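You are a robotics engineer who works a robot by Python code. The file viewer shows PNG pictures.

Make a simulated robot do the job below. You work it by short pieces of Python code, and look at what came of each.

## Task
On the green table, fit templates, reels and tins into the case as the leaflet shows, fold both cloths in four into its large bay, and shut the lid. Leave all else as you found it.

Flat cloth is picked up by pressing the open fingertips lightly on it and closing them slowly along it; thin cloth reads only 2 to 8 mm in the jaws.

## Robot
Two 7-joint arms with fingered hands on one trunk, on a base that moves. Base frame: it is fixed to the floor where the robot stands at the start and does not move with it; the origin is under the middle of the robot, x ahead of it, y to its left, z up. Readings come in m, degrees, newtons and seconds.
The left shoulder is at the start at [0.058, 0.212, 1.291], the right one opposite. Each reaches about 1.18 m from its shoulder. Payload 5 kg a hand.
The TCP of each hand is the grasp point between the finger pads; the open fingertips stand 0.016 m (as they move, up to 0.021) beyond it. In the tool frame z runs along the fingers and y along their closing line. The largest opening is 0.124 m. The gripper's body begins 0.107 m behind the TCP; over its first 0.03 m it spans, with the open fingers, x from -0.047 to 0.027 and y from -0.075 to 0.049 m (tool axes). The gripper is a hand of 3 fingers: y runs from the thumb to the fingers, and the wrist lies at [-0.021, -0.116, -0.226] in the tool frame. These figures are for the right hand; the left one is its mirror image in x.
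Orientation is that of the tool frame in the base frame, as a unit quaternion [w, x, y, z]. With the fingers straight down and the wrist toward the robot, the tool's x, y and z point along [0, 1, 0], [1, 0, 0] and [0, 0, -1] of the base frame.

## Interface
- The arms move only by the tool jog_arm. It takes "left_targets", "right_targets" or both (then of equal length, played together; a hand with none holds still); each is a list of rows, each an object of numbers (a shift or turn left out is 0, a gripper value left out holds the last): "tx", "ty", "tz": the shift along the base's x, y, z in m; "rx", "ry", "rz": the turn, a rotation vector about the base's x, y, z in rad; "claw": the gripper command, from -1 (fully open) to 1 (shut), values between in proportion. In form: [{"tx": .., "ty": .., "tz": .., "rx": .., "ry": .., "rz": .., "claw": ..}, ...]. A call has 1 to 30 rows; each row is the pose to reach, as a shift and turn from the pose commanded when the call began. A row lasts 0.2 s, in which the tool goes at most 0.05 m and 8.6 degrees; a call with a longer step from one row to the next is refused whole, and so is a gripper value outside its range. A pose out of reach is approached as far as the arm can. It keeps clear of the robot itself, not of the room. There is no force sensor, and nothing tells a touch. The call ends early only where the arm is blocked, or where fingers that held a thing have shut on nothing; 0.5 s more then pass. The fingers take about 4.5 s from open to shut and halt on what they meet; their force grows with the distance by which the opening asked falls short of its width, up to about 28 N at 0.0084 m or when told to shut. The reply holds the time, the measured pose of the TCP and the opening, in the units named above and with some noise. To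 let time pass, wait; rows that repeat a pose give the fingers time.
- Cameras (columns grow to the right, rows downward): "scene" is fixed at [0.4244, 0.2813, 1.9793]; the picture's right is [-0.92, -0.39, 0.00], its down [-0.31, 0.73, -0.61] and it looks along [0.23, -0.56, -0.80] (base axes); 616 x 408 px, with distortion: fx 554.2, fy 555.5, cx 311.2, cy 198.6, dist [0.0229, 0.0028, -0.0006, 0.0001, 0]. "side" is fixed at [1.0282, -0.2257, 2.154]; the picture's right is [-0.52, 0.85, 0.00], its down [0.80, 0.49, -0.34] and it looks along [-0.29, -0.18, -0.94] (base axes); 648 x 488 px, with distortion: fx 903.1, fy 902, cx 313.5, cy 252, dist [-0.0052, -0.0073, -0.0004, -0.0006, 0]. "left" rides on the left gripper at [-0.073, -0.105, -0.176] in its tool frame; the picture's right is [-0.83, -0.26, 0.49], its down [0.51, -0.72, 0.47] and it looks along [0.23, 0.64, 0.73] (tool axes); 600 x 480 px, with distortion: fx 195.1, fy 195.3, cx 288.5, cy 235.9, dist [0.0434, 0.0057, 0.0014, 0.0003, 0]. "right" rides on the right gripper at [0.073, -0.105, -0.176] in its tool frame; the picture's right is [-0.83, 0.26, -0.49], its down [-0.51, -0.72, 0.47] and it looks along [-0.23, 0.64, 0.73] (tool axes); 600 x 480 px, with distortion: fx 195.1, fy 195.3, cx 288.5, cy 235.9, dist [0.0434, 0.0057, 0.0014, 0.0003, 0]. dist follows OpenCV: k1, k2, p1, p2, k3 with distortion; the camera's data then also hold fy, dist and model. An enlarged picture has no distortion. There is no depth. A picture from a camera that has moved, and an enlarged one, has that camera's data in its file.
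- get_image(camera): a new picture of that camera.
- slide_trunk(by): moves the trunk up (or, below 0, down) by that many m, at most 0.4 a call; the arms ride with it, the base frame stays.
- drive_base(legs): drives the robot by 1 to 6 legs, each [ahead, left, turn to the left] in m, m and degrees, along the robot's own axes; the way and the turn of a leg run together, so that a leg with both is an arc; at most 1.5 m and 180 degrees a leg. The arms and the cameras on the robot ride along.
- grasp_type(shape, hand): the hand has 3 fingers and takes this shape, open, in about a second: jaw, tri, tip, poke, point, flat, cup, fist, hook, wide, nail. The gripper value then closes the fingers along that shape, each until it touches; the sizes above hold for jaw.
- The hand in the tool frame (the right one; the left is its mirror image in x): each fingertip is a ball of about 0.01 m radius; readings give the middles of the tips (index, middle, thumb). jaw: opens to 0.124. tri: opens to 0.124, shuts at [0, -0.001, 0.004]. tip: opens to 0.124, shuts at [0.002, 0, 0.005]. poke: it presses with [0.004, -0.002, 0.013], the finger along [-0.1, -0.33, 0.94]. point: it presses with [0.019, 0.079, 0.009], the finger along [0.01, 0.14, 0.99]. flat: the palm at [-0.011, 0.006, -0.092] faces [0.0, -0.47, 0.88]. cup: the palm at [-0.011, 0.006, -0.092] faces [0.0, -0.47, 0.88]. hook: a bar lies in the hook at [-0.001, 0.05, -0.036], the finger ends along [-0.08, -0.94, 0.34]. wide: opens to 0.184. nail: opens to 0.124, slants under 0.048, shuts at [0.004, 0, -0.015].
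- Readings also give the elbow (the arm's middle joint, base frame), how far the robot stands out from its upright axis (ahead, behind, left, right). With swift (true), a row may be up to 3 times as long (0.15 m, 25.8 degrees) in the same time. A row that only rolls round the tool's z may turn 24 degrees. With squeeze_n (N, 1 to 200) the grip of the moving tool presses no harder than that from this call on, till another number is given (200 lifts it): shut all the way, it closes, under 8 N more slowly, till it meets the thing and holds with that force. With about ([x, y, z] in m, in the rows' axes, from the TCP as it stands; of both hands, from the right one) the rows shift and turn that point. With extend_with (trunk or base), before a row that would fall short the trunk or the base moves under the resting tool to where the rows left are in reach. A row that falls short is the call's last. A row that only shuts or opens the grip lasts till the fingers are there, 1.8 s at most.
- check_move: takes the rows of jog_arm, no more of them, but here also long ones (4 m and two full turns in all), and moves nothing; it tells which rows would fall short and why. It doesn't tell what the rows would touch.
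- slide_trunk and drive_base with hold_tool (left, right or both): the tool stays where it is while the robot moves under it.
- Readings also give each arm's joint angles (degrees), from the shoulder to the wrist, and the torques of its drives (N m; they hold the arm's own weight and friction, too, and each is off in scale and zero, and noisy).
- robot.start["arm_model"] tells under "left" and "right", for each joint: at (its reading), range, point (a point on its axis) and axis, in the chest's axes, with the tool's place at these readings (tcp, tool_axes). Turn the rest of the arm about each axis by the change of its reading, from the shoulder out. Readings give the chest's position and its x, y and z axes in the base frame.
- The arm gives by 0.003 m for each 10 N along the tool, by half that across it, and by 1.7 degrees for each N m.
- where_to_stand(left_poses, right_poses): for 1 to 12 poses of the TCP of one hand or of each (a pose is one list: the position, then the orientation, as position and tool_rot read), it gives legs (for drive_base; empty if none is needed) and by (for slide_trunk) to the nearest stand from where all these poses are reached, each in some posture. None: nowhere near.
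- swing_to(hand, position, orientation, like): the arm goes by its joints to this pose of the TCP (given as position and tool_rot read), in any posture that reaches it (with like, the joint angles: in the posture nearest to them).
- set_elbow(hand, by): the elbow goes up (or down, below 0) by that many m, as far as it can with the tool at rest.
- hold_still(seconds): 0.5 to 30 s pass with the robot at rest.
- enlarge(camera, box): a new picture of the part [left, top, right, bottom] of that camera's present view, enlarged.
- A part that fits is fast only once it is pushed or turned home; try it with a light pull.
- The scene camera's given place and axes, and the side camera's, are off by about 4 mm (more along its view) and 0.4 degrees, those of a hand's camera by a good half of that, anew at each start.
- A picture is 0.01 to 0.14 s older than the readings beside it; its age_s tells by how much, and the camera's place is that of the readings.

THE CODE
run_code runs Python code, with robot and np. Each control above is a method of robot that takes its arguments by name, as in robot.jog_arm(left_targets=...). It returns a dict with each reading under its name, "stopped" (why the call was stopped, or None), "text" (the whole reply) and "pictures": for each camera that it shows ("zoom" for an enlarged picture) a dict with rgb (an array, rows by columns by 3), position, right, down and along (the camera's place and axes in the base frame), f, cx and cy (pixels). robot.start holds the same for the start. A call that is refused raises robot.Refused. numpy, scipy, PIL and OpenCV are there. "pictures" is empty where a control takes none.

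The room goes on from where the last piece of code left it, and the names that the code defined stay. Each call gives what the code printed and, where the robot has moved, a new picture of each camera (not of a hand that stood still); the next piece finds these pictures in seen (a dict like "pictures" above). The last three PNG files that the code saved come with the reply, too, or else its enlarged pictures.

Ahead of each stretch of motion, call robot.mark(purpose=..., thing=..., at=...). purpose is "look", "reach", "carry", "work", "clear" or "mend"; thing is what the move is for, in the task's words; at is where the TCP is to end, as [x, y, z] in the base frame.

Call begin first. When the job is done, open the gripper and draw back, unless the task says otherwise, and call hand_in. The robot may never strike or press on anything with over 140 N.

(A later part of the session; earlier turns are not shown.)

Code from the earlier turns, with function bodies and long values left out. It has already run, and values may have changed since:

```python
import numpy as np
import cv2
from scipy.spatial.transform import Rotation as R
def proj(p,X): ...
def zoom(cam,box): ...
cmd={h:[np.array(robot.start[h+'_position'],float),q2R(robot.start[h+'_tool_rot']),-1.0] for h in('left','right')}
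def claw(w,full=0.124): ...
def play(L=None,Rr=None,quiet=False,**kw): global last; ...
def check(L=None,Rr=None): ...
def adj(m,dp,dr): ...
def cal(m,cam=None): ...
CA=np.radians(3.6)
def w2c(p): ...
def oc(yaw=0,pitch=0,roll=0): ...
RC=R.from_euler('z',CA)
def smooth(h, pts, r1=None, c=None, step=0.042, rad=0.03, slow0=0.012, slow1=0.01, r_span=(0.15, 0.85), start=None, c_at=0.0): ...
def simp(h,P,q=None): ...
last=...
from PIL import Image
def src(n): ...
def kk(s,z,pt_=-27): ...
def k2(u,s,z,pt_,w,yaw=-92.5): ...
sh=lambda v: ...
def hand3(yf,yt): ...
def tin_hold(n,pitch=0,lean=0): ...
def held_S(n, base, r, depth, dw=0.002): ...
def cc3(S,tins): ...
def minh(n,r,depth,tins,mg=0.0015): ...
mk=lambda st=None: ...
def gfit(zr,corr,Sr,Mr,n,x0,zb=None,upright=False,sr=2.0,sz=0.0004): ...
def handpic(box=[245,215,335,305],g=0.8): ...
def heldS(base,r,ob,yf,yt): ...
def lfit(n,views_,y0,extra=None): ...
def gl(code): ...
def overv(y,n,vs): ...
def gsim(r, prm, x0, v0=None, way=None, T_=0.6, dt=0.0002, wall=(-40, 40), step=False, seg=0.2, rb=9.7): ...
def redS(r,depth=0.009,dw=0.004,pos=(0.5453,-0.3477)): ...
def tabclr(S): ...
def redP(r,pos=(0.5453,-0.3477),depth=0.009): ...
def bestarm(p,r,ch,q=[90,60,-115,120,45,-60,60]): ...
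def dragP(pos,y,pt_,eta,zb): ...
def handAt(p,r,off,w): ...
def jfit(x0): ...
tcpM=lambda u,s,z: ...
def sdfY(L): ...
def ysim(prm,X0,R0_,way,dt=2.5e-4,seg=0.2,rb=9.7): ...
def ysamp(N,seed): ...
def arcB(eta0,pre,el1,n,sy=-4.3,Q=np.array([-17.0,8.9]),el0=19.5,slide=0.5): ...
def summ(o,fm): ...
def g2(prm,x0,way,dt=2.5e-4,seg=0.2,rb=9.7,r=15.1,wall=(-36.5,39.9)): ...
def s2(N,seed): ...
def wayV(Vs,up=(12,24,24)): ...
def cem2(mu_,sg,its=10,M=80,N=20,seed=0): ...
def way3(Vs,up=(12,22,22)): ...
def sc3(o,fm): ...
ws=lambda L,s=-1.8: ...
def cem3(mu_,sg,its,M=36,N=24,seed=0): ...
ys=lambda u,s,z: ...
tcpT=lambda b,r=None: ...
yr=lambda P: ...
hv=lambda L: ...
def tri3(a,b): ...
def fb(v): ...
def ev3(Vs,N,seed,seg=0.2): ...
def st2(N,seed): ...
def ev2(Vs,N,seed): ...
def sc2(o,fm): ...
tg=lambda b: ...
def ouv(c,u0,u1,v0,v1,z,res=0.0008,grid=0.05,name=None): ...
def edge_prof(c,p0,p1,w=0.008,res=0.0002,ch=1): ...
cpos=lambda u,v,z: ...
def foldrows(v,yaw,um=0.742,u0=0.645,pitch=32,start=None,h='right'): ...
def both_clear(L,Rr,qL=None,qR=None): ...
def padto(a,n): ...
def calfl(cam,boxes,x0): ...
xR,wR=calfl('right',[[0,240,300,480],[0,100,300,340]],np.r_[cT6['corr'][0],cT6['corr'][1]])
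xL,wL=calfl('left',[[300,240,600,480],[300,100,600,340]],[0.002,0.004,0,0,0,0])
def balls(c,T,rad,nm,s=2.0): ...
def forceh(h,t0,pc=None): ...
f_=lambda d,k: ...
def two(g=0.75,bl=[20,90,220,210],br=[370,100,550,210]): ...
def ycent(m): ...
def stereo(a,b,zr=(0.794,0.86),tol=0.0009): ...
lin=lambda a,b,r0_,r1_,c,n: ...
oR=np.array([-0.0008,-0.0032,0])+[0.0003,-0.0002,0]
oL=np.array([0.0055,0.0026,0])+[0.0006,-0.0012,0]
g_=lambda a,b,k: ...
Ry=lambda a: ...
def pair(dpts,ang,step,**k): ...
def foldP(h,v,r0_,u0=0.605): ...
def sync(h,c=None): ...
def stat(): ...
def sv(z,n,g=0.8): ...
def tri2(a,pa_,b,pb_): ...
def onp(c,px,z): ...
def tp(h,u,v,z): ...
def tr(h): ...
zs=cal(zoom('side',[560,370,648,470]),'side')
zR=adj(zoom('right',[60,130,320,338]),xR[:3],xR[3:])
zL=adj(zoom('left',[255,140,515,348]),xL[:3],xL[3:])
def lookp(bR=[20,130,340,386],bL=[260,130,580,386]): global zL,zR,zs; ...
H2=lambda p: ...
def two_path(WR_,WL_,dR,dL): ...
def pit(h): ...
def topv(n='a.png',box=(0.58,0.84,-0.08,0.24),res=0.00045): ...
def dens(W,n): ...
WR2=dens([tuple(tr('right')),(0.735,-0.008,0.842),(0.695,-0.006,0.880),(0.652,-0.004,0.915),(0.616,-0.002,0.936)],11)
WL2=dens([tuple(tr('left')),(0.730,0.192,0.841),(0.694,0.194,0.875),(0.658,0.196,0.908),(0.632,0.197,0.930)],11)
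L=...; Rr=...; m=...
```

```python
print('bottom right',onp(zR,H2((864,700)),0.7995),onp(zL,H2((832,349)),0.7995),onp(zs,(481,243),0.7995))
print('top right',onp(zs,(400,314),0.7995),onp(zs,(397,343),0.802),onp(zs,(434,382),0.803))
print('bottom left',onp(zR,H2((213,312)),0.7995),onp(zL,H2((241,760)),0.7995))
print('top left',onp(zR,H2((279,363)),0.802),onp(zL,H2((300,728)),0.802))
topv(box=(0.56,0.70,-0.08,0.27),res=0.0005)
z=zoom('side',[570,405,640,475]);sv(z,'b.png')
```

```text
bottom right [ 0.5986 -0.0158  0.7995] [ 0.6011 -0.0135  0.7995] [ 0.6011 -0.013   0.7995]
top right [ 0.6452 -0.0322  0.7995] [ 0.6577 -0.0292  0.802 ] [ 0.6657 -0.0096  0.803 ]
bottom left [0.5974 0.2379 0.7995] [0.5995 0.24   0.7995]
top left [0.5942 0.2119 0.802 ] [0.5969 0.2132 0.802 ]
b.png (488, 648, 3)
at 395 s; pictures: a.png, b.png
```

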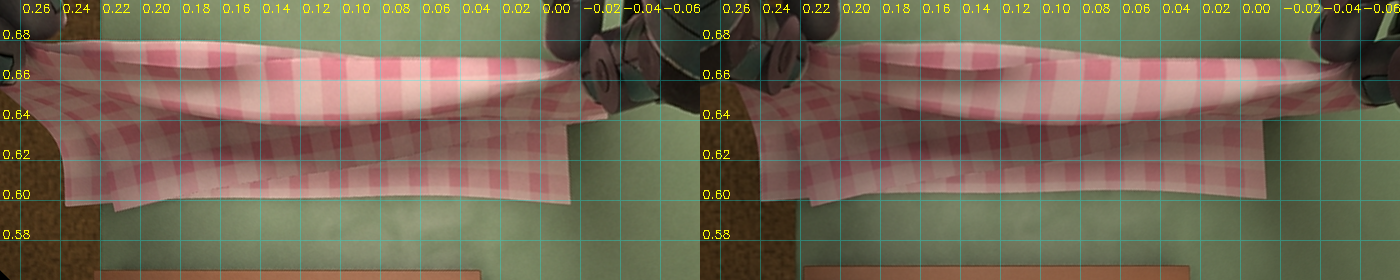

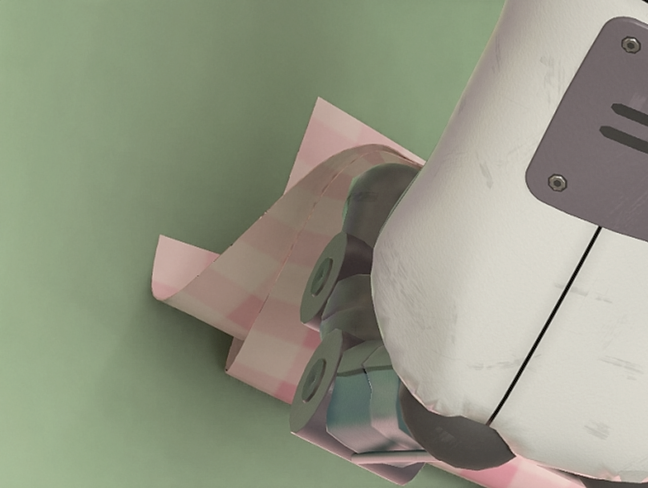

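```python
WR3=dens([tuple(tr('right')),(0.680,-0.005,0.890),(0.725,-0.012,0.868),(0.762,-0.016,0.845),(0.790,-0.017,0.8285)],12)
WL3=dens([tuple(tr('left')),(0.672,0.194,0.888),(0.700,0.186,0.866),(0.730,0.181,0.843),(0.754,0.180,0.8265)],12)
L,Rr,m=two_path(WR3,WL3,28-pit('right'),28-pit('left'))
r=check(L,Rr)
if m>0.012 and 'every row' in r['text']:
    robot.mark(purpose='work',thing='pink cloth',at=[float(x) for x in Rr[-1][0]])
    play(L,Rr);lookp([0,100,380,440],[220,100,600,440]);topv(box=(0.58,0.84,-0.08,0.24))
```

```text
[0.1992, 0.1991, 0.1991, 0.1992, 0.1994, 0.1996, 0.1996, 0.1995, 0.1997, 0.2, 0.2002, 0.2003]
sim left clear [0.741 0.372 0.705 0.173] at [11  0 10 11] of 12 margin 26 j4 err 0.0000 q [ 75.  28. -90.  87.  62. -69.  59.]
sim right clear [0.166 0.098 0.269 0.183] at [ 0 11  0 11] of 12 margin 25 j4 err 0.0000 q [  90.   37. -110.   81.   81.  -55.   41.]
arms apart 0.031 at row 0 spheres [20. 20.]
every row is in reach
left fingertips at the last pose, as now bent (base frame): [[0.74, 0.216, 0.821], [0.741, 0.241, 0.82], [0.727, 0.225, 0.829]]
right fingertips at the last pose, as now bent (base frame): [[0.796, 0.046, 0.82], [0.797, 0.021, 0.824], [0.784, 0.034, 0.831]]
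left pos [0.7353 0.2255 0.828 ] err [ 0.0002 -0.0001  0.0015] rot err [-0.1 -0.2 -0. ] open 0.0028 elbow [0.507, 0.6269, 1.1851] q [75.5, 28.0, -90.0, 87.4, 62.5, -69.3, 59.4]
right pos [0.7901 0.0354 0.8298] err [ 0.0001 -0.0006  0.0013] rot err [ 0.1 -0.1 -0. ] open 0.0046 elbow [0.5, -0.2539, 1.285] q [90.0, 37.5, -110.1, 81.1, 81.0, -54.4, 40.6]
t 398.3 stopped None
a.png (488, 648, 3)
[ 0.79   -0.017   0.8285] [0.754  0.18   0.8265] 0.0046 0.0028
at 400 s; pictures: scene, right, left, side, b.png, c.png, a.png
```

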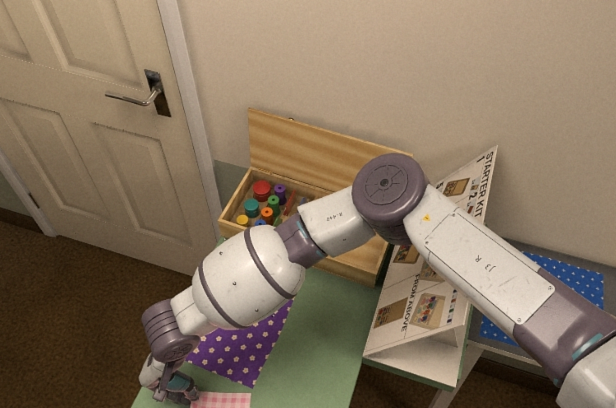

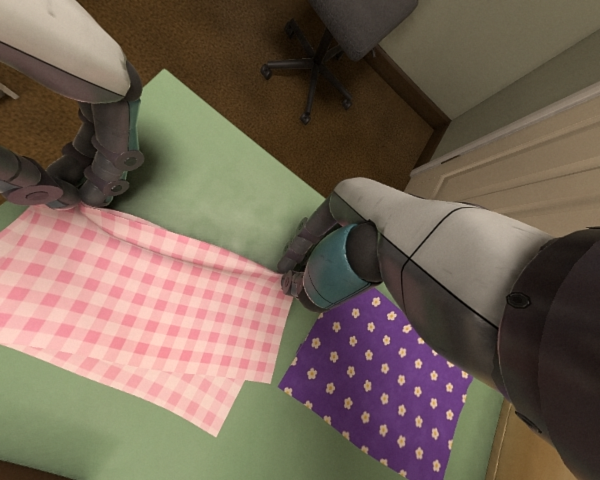

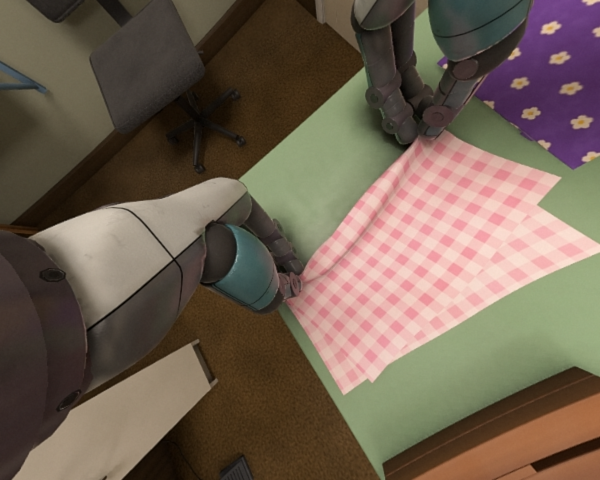

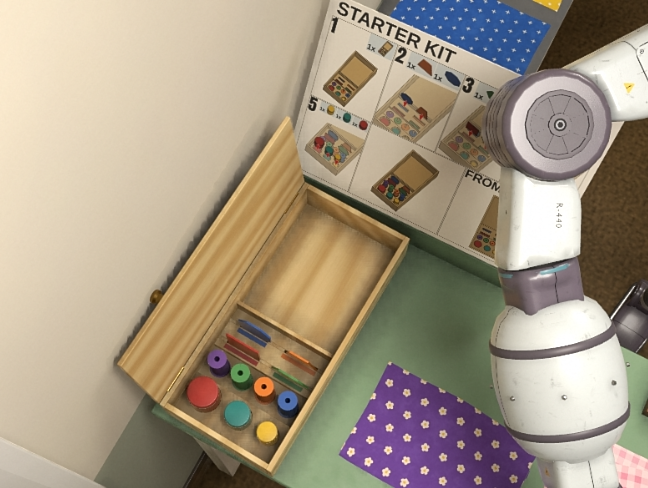

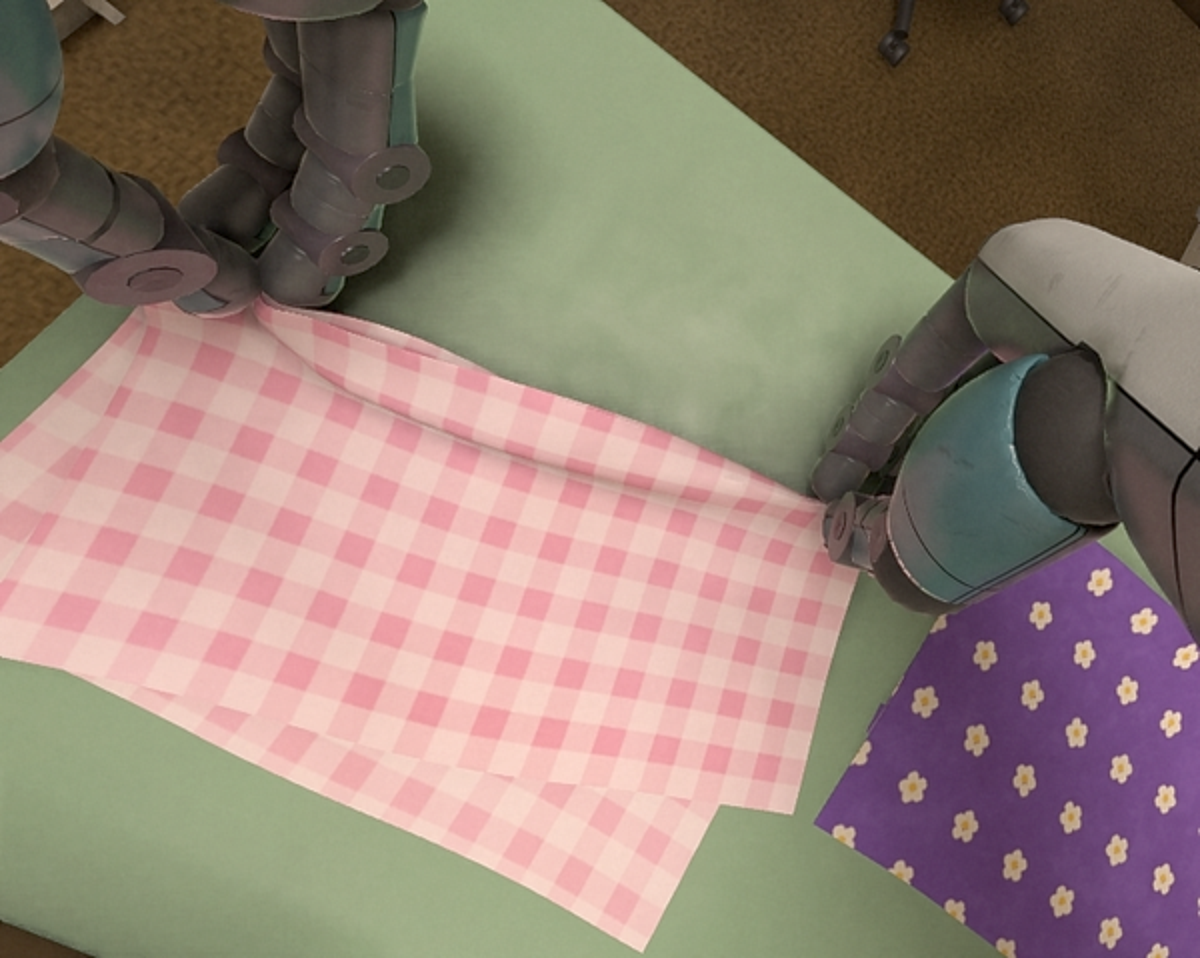

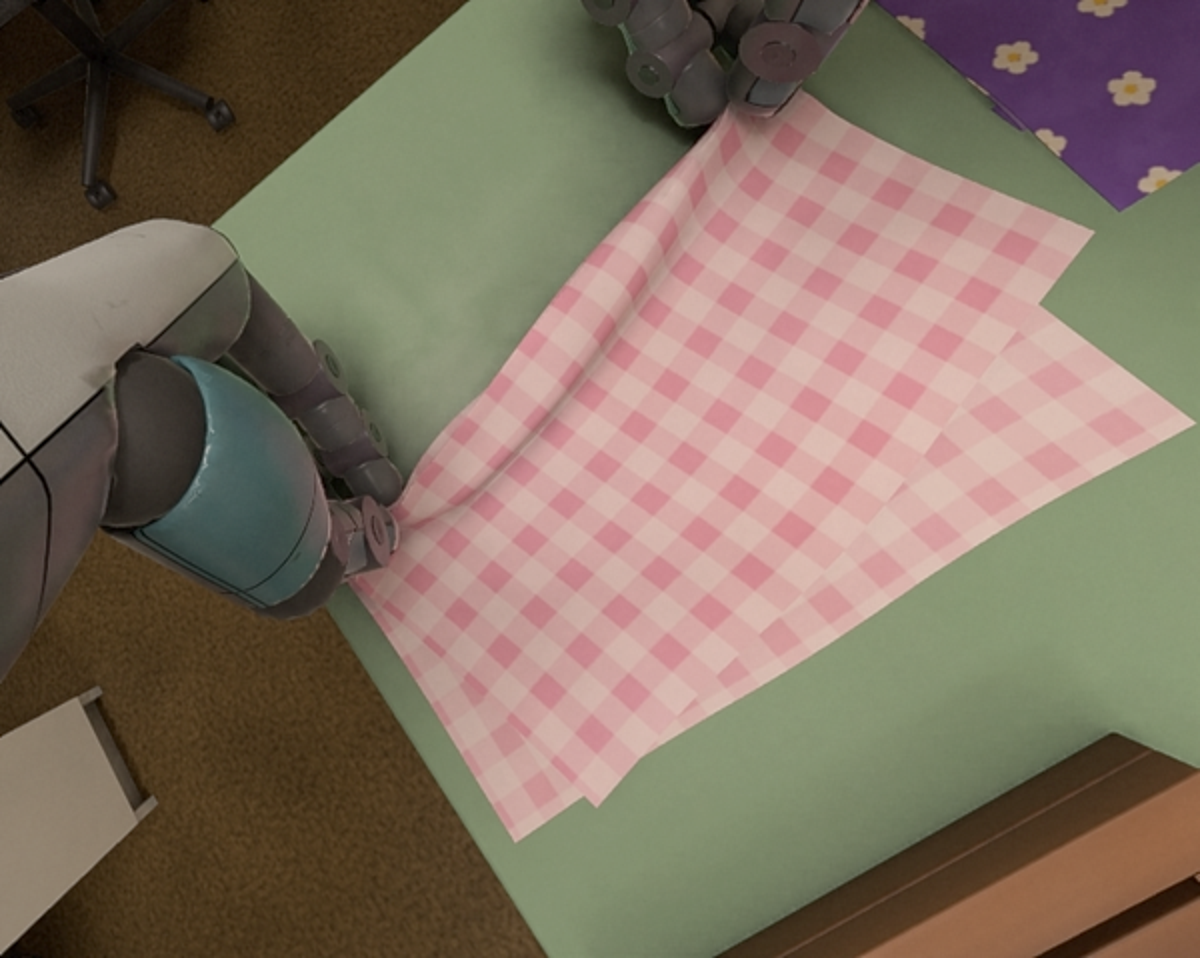

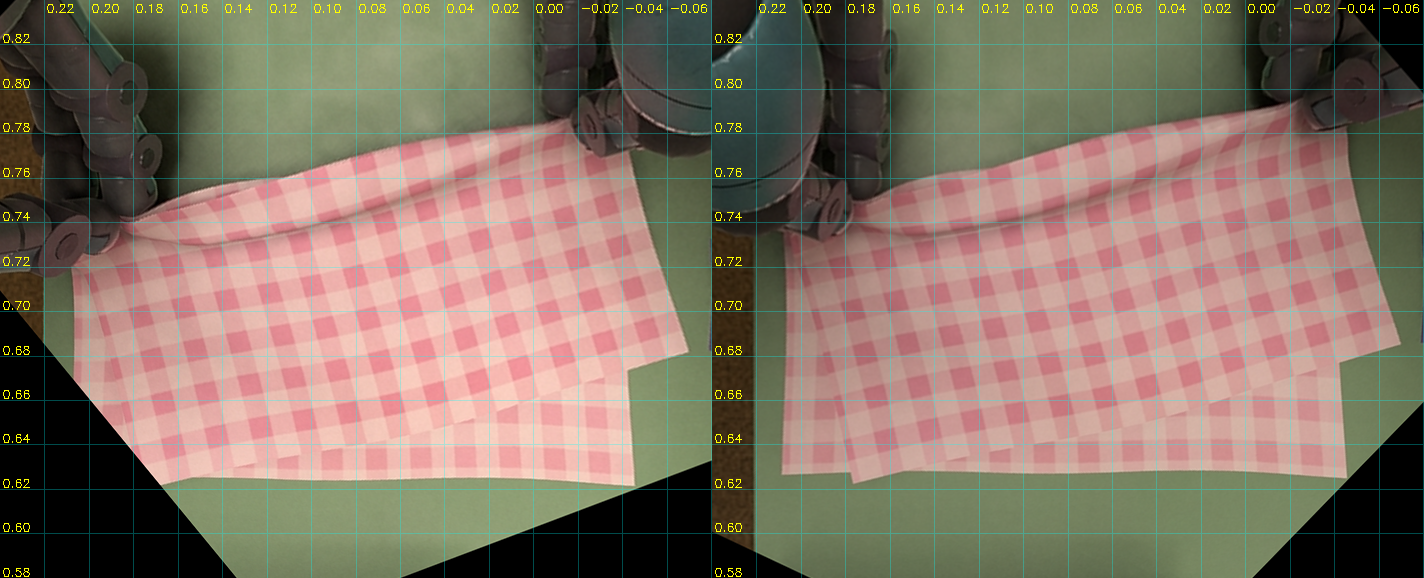

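```python
rel=[(2,1),(5,3),(9,5),(14,8),(20,13),(26,22),(29,36),(27,54),(18,72)]
P={}
for h in('left','right'):
    p,r,_=cmd[h];P[h]=[[p+RC.apply([a/1000,0,b/1000]),Ry(-max(0,i-4)*2.5)*r,claw(0.058)] for i,(a,b) in enumerate(rel)]
r=check(P['left'],P['right'])
if 'every row' in r['text']:
    robot.mark(purpose='clear',thing='pink cloth',at=[float(x) for x in P['right'][-1][0]])
    play(P['left'],P['right']);lookp([0,120,380,460],[220,120,600,460]);topv(box=(0.58,0.84,-0.09,0.24))
```

```text
every row is in reach
left fingertips at the last pose, as now bent (base frame): [[0.759, 0.217, 0.894], [0.76, 0.242, 0.894], [0.745, 0.227, 0.9]]
right fingertips at the last pose, as now bent (base frame): [[0.816, 0.047, 0.894], [0.816, 0.022, 0.897], [0.803, 0.035, 0.902]]
left pos [0.7535 0.2266 0.8992] err [ 0.0004 -0.0001  0.0007] rot err [0.  0.2 0.1] open 0.0567 elbow [0.5097, 0.6498, 1.2189] q [79.9, 31.0, -89.4, 96.3, 55.3, -71.3, 65.8]
right pos [0.8077 0.0365 0.9018] err [-0.0003 -0.0007  0.0013] rot err [-0.1 -0.2  0. ] open 0.0567 elbow [0.4828, -0.2863, 1.3242] q [95.5, 42.2, -109.7, 90.9, 71.2, -52.8, 49.4]
t 403.5 stopped None
a.png (488, 648, 3)
[ 0.808  -0.017   0.9005] [0.772  0.18   0.8985] 0.0567 0.0567
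at 403 s; pictures: scene, right, left, side, b.png, c.png, a.png
```

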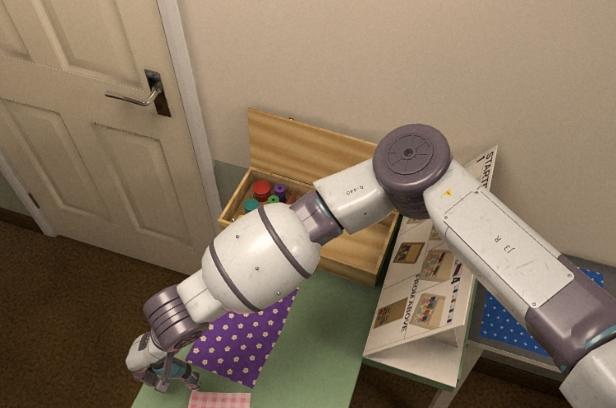

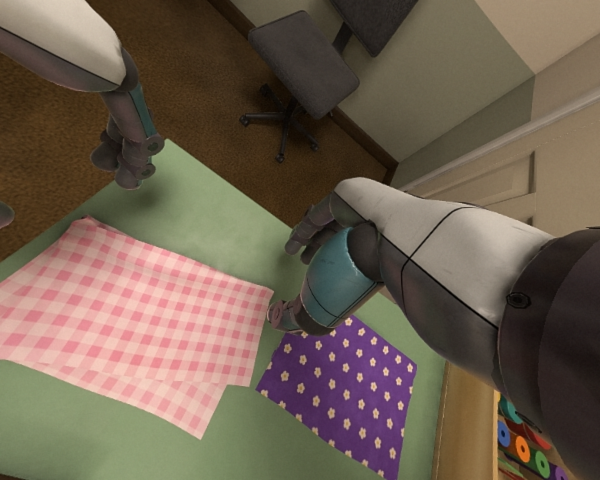

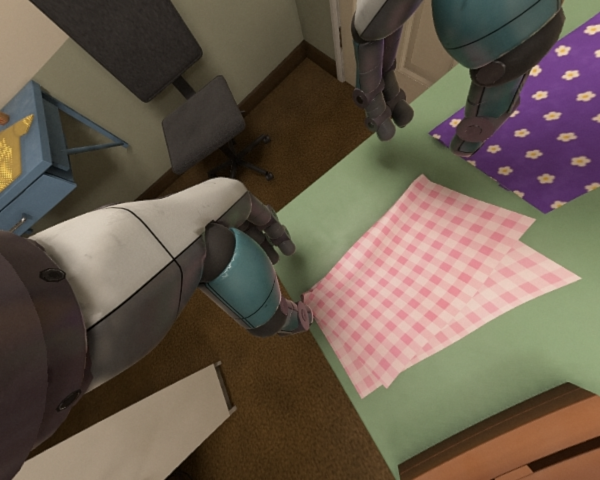

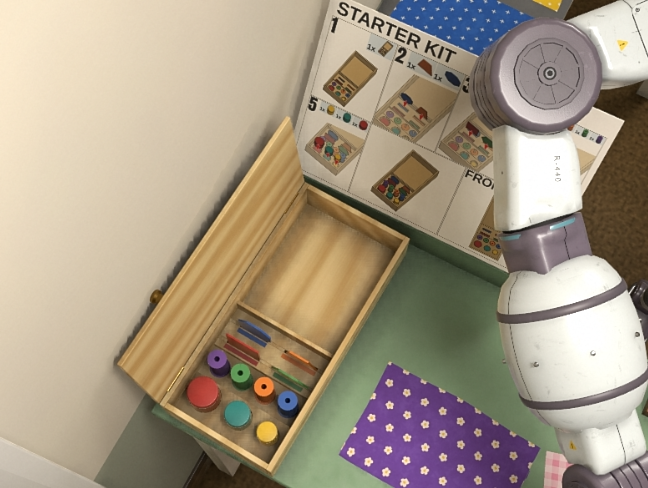

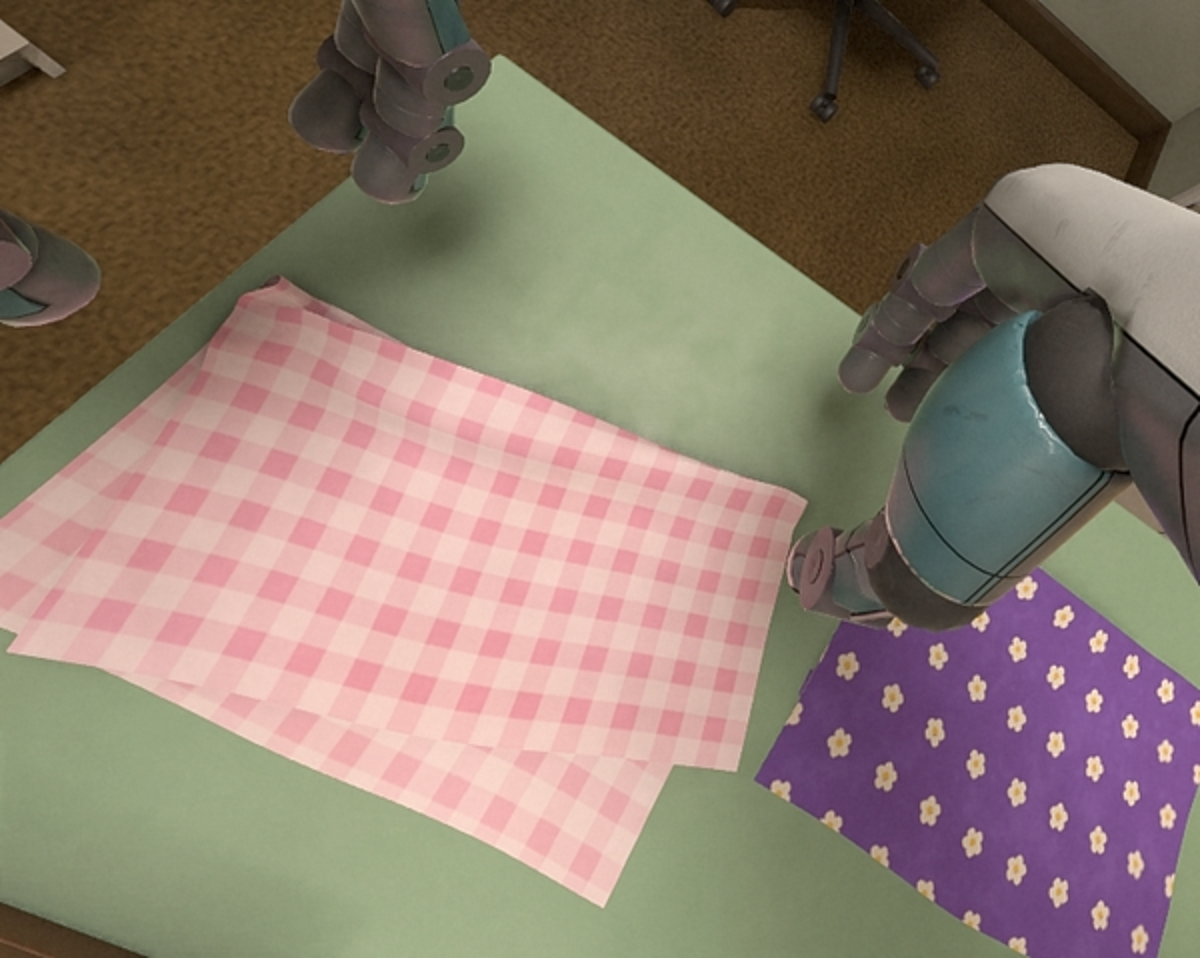

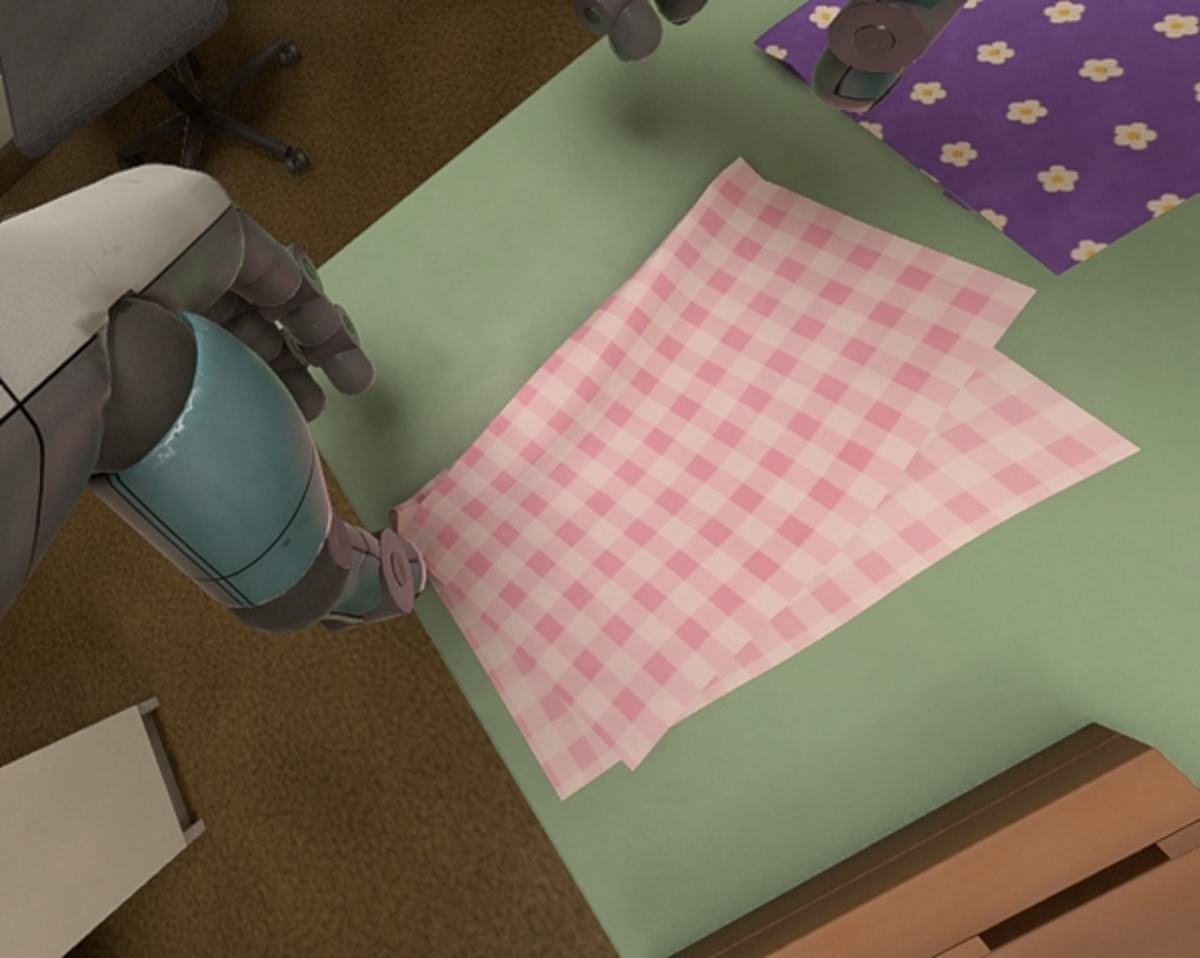

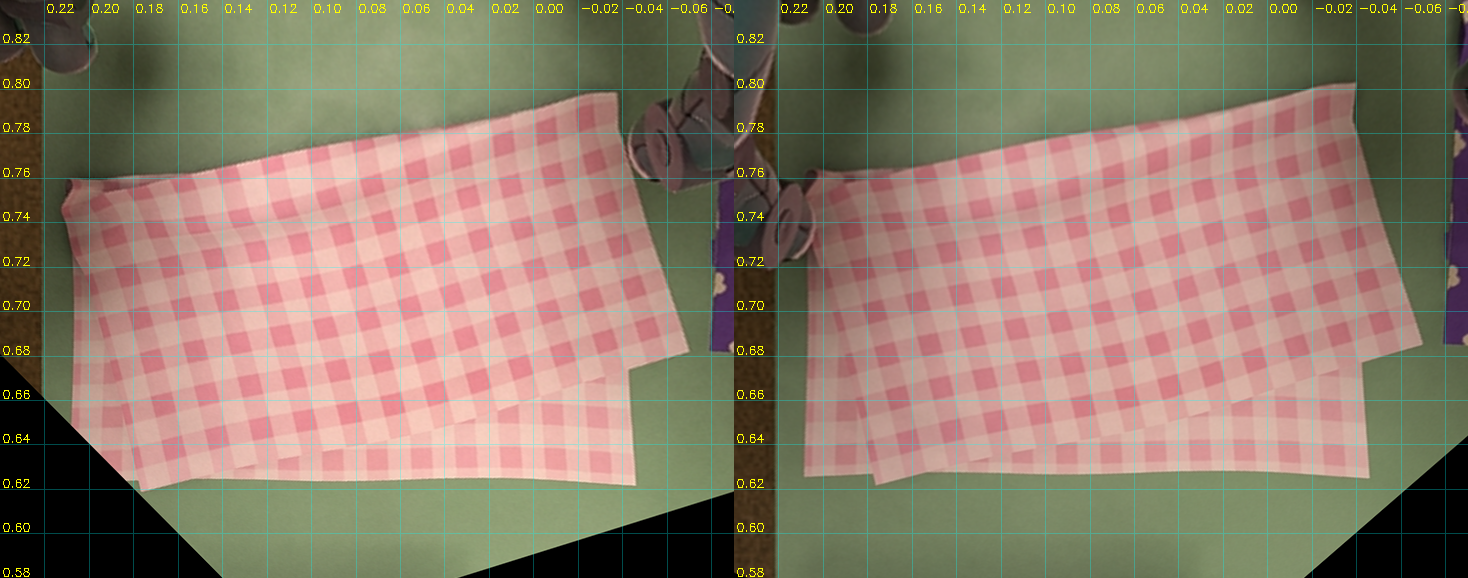

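```python
print(last['right_fingertips'],last['right_opening'])
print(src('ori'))
def tipsR(w): 
    y=w/2+0.010;return np.array([0.0085,y,0.005]),np.array([-0.0158,y+0.001,0.0045]),np.array([0,-y,0.0035])
def poseTM(T,M,zc,roll=7.0):
    # right-hand pose with thumb ball over T and middle ball over M (true u,v), both ball centres at told height zc
    T=np.array(T);M=np.array(M)
    def f(x):
        r=R.from_euler('z',CA)*R.from_euler('z',np.radians(x[3]))*R.from_euler('y',np.radians(x[4]))*R.from_euler('x',np.radians(roll))*R.from_euler('z',-CA)*oc(0,0)
        i,m,t=tipsR(x[5]);p=x[:3];return r,np.r_[w2c(p+oR+r.apply(t))-[*T,zc],w2c(p+oR+r.apply(m))-[*M,zc]]
    from scipy.optimize import least_squares
    s=least_squares(lambda x:f(x)[1],[*cpos(*(T+M)/2,zc),-30,0,0.05],x_scale=[.01,.01,.01,10,10,.01]);r=f(s.x)[0]
    return s.x[:3],r,s.x[5],s.x[3:5]
Hg=np.array([0.748,0.208]);M0=np.array([0.691,-0.061]);T0=np.array([0.630,-0.004])
def Mrot(a): 
    c,s_=np.cos(np.radians(a)),np.sin(np.radians(a));d=M0-Hg;return Hg+np.array([c*d[0]+s_*d[1],-s_*d[0]+c*d[1]])
for a in(0,3,6,9,10.5):
    p,r,w,an=poseTM(T0,Mrot(a),0.812);print(a,Mrot(a).round(4),p.round(4),round(w,4),an.round(1),[w2c(p+oR+r.apply(t)).round(4) for t in tipsR(w)])
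```

```text
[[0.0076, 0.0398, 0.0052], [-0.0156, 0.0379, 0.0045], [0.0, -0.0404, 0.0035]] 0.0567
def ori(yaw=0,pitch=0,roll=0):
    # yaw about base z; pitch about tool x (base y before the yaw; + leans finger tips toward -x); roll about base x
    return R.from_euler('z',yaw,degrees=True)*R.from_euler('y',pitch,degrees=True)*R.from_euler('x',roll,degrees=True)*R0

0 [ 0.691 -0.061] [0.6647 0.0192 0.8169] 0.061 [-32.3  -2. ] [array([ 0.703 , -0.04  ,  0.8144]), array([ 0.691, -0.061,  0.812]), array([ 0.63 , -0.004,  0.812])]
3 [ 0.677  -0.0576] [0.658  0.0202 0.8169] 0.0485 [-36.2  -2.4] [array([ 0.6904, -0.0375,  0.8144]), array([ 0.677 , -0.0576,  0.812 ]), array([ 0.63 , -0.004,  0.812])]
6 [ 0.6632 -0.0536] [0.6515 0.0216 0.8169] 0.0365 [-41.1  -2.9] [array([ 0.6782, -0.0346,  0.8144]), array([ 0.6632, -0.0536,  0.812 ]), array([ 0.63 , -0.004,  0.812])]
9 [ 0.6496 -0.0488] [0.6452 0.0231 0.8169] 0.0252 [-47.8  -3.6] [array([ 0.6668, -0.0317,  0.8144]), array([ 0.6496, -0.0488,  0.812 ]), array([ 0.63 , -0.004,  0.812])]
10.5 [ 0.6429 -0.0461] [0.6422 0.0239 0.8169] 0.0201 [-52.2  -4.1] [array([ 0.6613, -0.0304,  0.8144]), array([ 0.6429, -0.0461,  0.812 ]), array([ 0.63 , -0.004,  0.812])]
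at 403 s; pictures: none, as the robot has not moved
```

```python
pA,rA,wA,_=poseTM(T0,Mrot(0),0.812)
Rr=smooth('right',[tp('right',0.70,-0.03,0.875),pA+[0,0,0.008]],r1=rA,c=claw(wA),step=0.03,slow1=0.006,r_span=(0.1,0.8))
L=smooth('left',[tp('left',0.775,0.275,0.905)],r1=oc(-5,12),step=0.03)
fin=[[*poseTM(T0,Mrot(a),0.812)[:2],0.0] for a in(0,3,6,9,10.5)]
print(len(Rr),len(L));simp('right',Rr+fin);simp('left',L);both_clear(L,Rr+fin);check(L+[L[-1]]*(len(Rr)+5-len(L)),Rr+fin);
```

```text
11 5
sim right clear [0.181 0.019 0.228 0.129] at [ 6 15 13 15] of 16 margin 21 j6 err 0.0001 q [  75.   46. -107.  118.   21.  -94.  137.]
sim left clear [0.756 0.44  0.728 0.242] at [0 0 0 0] of 5 margin 40 j4 err 0.0001 q [ 80.  41. -90. 104.  48. -70.  69.]
arms apart 0.051 at row 0 spheres [20. 20.]
every row is in reach
left fingertips at the last pose, as now bent (base frame): [[0.787, 0.312, 0.893], [0.788, 0.337, 0.893], [0.71, 0.323, 0.91]]
right fingertips at the last pose, as now bent (base frame): [[0.675, 0.0, 0.817], [0.656, -0.016, 0.814], [0.617, 0.053, 0.811]]
at 403 s; pictures: scene, side
```

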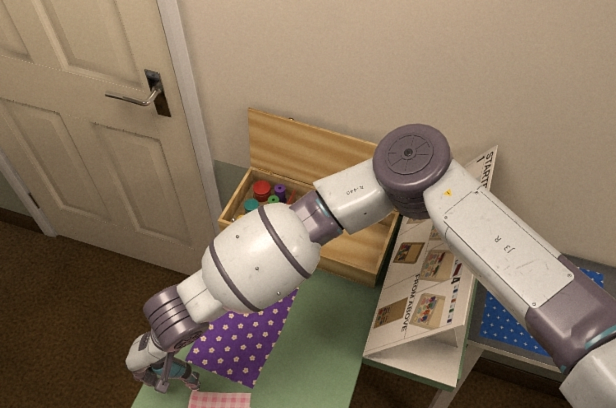

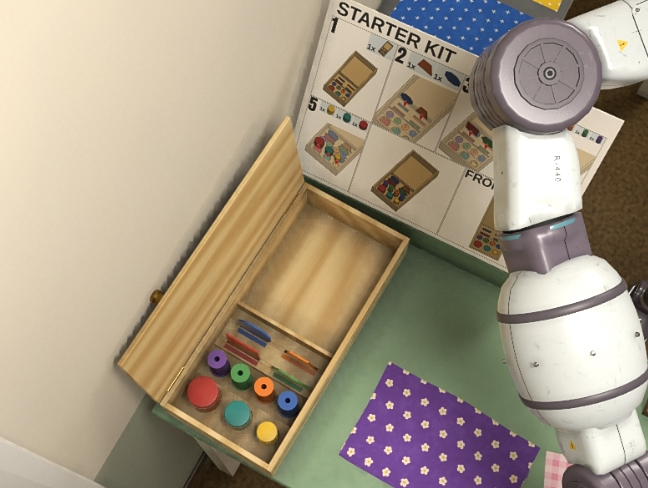

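```python
simp('right',Rr+fin);print(simp.cl[:,1].round(3))
robot.mark(purpose='mend',thing='pink cloth',at=[float(x) for x in pA])
play(L,Rr)
tR3=np.array(last['right_joint torques'])
def tipsuv(h='right'):
    p=np.array(last[h+'_position']);r=R.from_quat(np.roll(last[h+'_tool_rot'],-1));return np.array([w2c(p+(oR if h=='right' else oL)+r.apply(t)) for t in last[h+'_fingertips']])
print(tipsuv().round(4))
def boxat(cam,pt,hw,asp=0.8):
    c=robot.get_image(camera=cam)['pictures'][cam];x,y=proj(c,np.array([pt]))[0];W,Hh=c['rgb'].shape[1],c['rgb'].shape[0]
    x=np.clip(x,hw,W-hw);y=np.clip(y,hw*asp,Hh-hw*asp);return [int(x-hw),int(y-hw*asp),int(x+hw),int(y+hw*asp)]
def zat(cam,uvz,hw,n=None,g=0.8,up=1.6):
    z=zoom(cam,boxat(cam,cpos(*uvz),hw))
    z=adj(z,xR[:3],xR[3:]) if cam=='right' else adj(z,xL[:3],xL[3:]) if cam=='left' else cal(z,cam)
    if n: Image.fromarray((255*(z['rgb']/255.)**g).astype(np.uint8)).resize((int(z['rgb'].shape[1]*up),int(z['rgb'].shape[0]*up)),Image.BICUBIC).save(n)
    return z
zR=zat('right',(0.665,-0.03,0.80),80,'a.png');zL=zat('left',(0.665,-0.03,0.80),55,'b.png')
def topm(cs_,box,res,n='c.png',z=0.80):
    ims=[]
    for c in cs_:
        im=ouv(c,*box,z,res=res,grid=0.02)
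        for t in tipsuv(): cv2.circle(im,(int((box[3]-t[1])/res),int((box[1]-t[0])/res)),4,(0,0,255),-1)
        ims.append(im)
    Image.fromarray(np.hstack(ims)).save(n)
topm([zR,zL],(0.60,0.73,-0.10,0.04),0.00022)
```

```text
sim right clear [0.181 0.019 0.228 0.129] at [ 6 15 13 15] of 16 margin 21 j6 err 0.0001 q [  75.   46. -107.  118.   21.  -94.  137.]
[0.123 0.121 0.114 0.105 0.096 0.086 0.071 0.053 0.044 0.038 0.034 0.032 0.03  0.026 0.022 0.019]
left pos [0.7502 0.3215 0.9057] err [ 0.0001 -0.0002  0.0007] rot err [-0.2 -0.1 -0.2] open 0.0567 elbow [0.4671, 0.723, 1.232] q [79.4, 41.2, -90.0, 104.3, 47.9, -70.3, 69.0]
right pos [0.665  0.0187 0.8256] err [ 0.0003 -0.0005  0.0007] rot err [ 0.2 -0.1  0.2] open 0.0598 elbow [0.4081, -0.3419, 1.2401] q [79.4, 51.4, -110.3, 118.2, 17.9, -74.9, 121.2]
t 406.8 stopped None
[[ 0.703  -0.0403  0.8236]
 [ 0.6899 -0.0606  0.8195]
 [ 0.6291 -0.0041  0.82  ]]
at 407 s; pictures: scene, right, left, side, a.png, b.png, c.png
```

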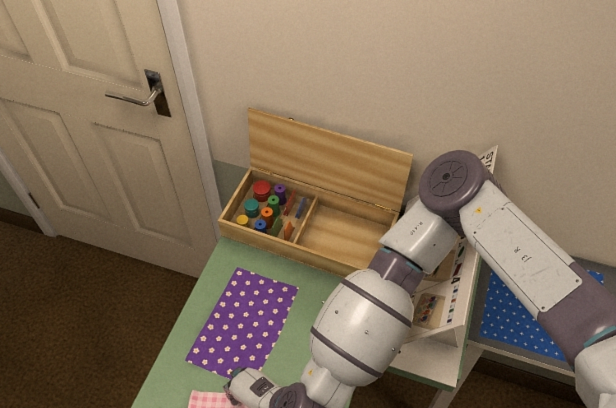

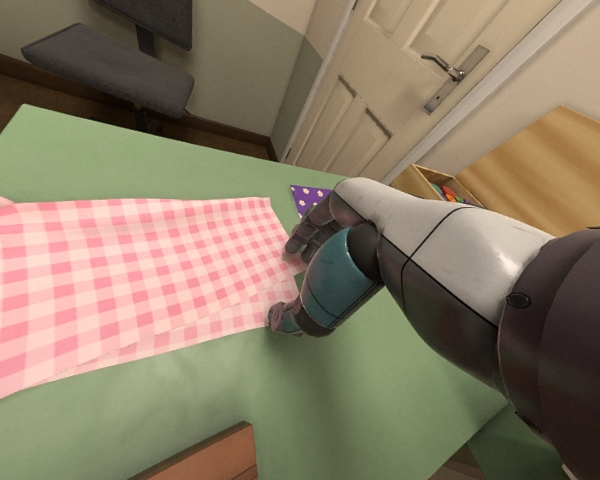

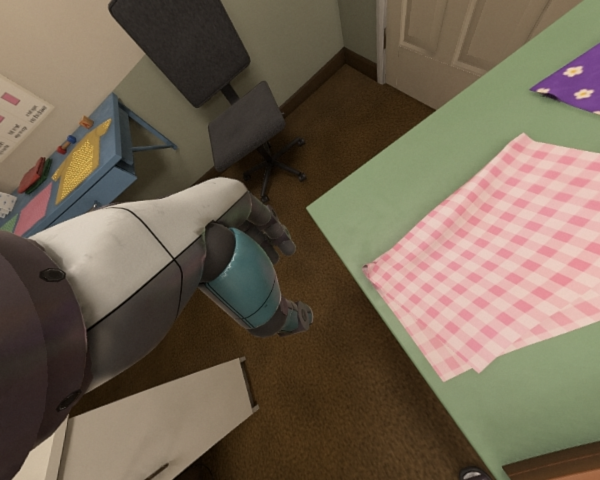

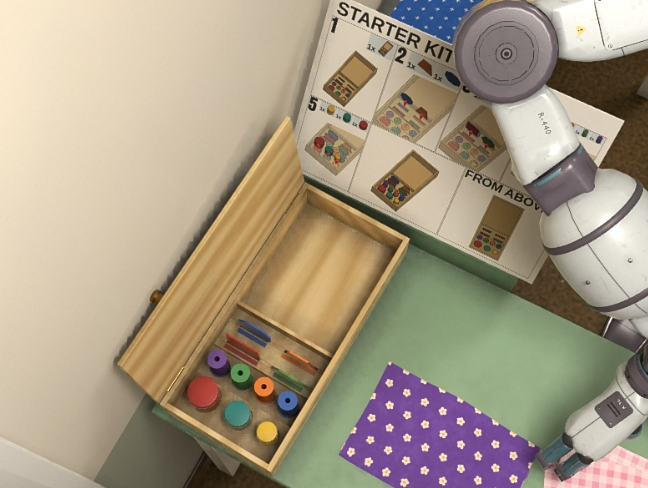

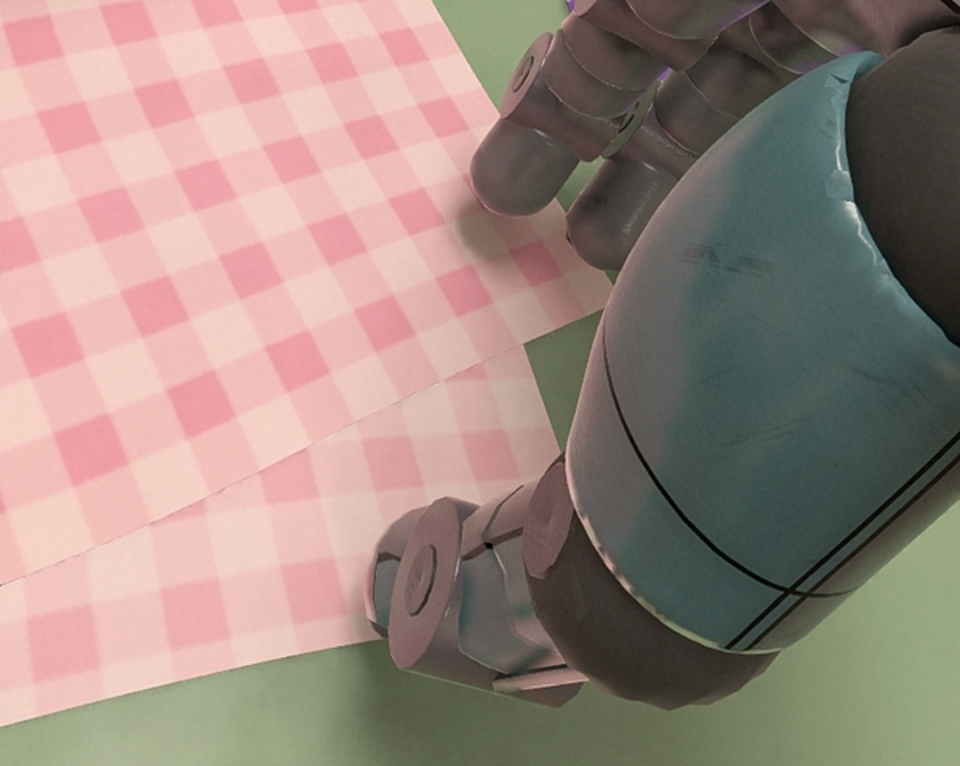

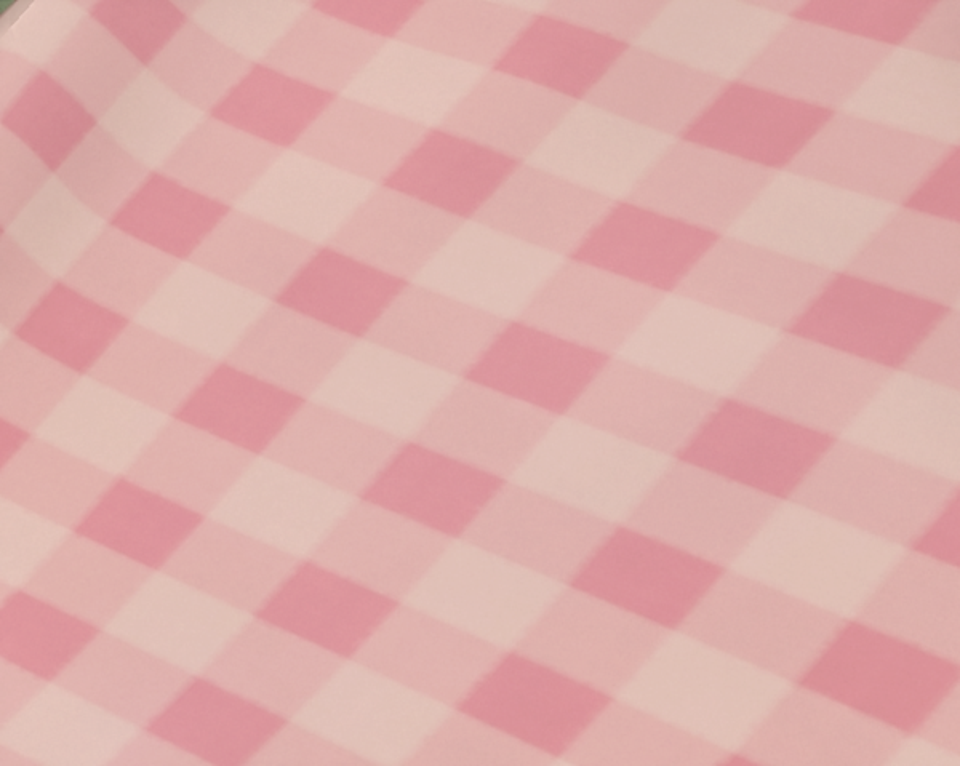

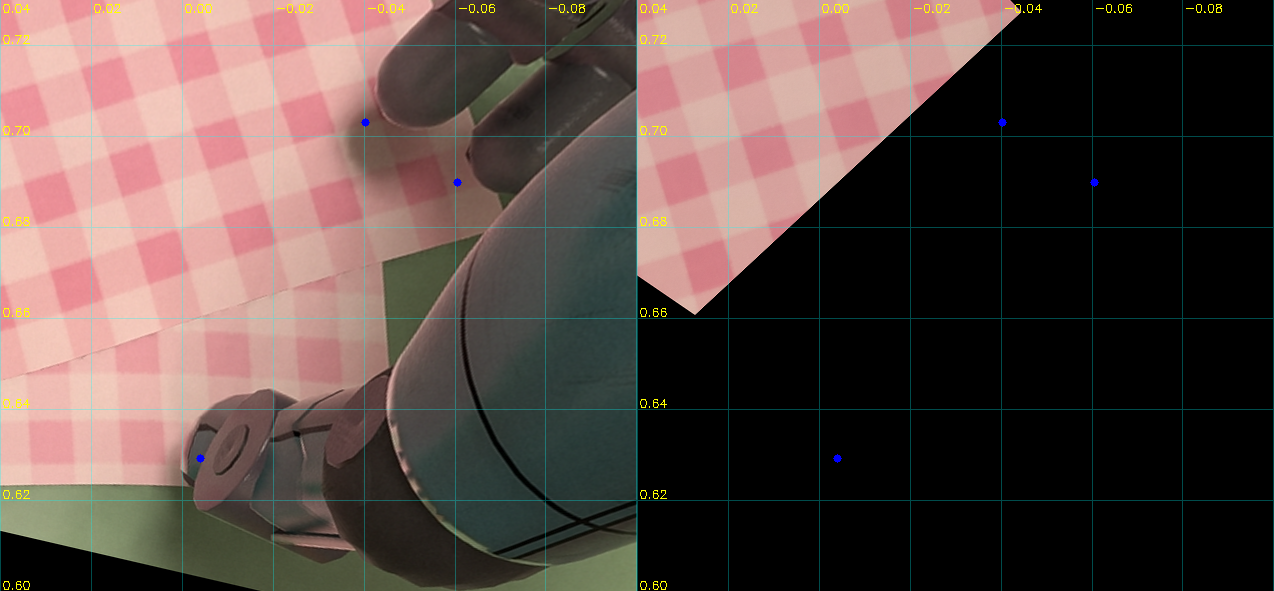

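```python
T0=np.array([0.633,-0.004]);M0=np.array([0.690,-0.059]);zc_=0.8113
pA,rA,w0,_=poseTM(T0,Mrot(0),zc_);print(w0)
c0=cmd['right'][2]
robot.mark(purpose='mend',thing='pink cloth',at=[float(x) for x in pA])
play(None,[[pA+[0,0,d],rA,c0] for d in(0.005,0.002,0.0005,0)],quiet=True)
forceh('right',tR3);print(tipsuv().round(4),last['right_opening'])
def rerr(h='right'):
    rr=R.from_quat(np.roll(last[h+'_tool_rot'],-1));print(h,'rot err tool axes',np.degrees((cmd[h][1].inv()*rr).as_rotvec()).round(2),'pos err',(np.array(last[h+'_position'])-cmd[h][0]).round(4))
rerr()
zR=zat('right',(0.665,-0.03,0.80),60,'a.png');zs=zat('side',(0.665,-0.04,0.80),40,'b.png');zc=zat('scene',(0.665,-0.04,0.80),35,'c.png')
```

```text
0.056610308592073826
right force on hand (u,v,z) [-0.6 -0.3  3.1] res [-0.1 -0.1  0.7 -0.1  0.1 -0.  -0. ]
[[ 0.7037 -0.0398  0.8161]
 [ 0.6904 -0.06    0.812 ]
 [ 0.6302 -0.0029  0.8126]] 0.0598
right rot err tool axes [ 0.17  0.22 -0.  ] pos err [ 0.0002 -0.0007  0.0019]
at 408 s; pictures: scene, right, side, a.png, b.png, c.png
```

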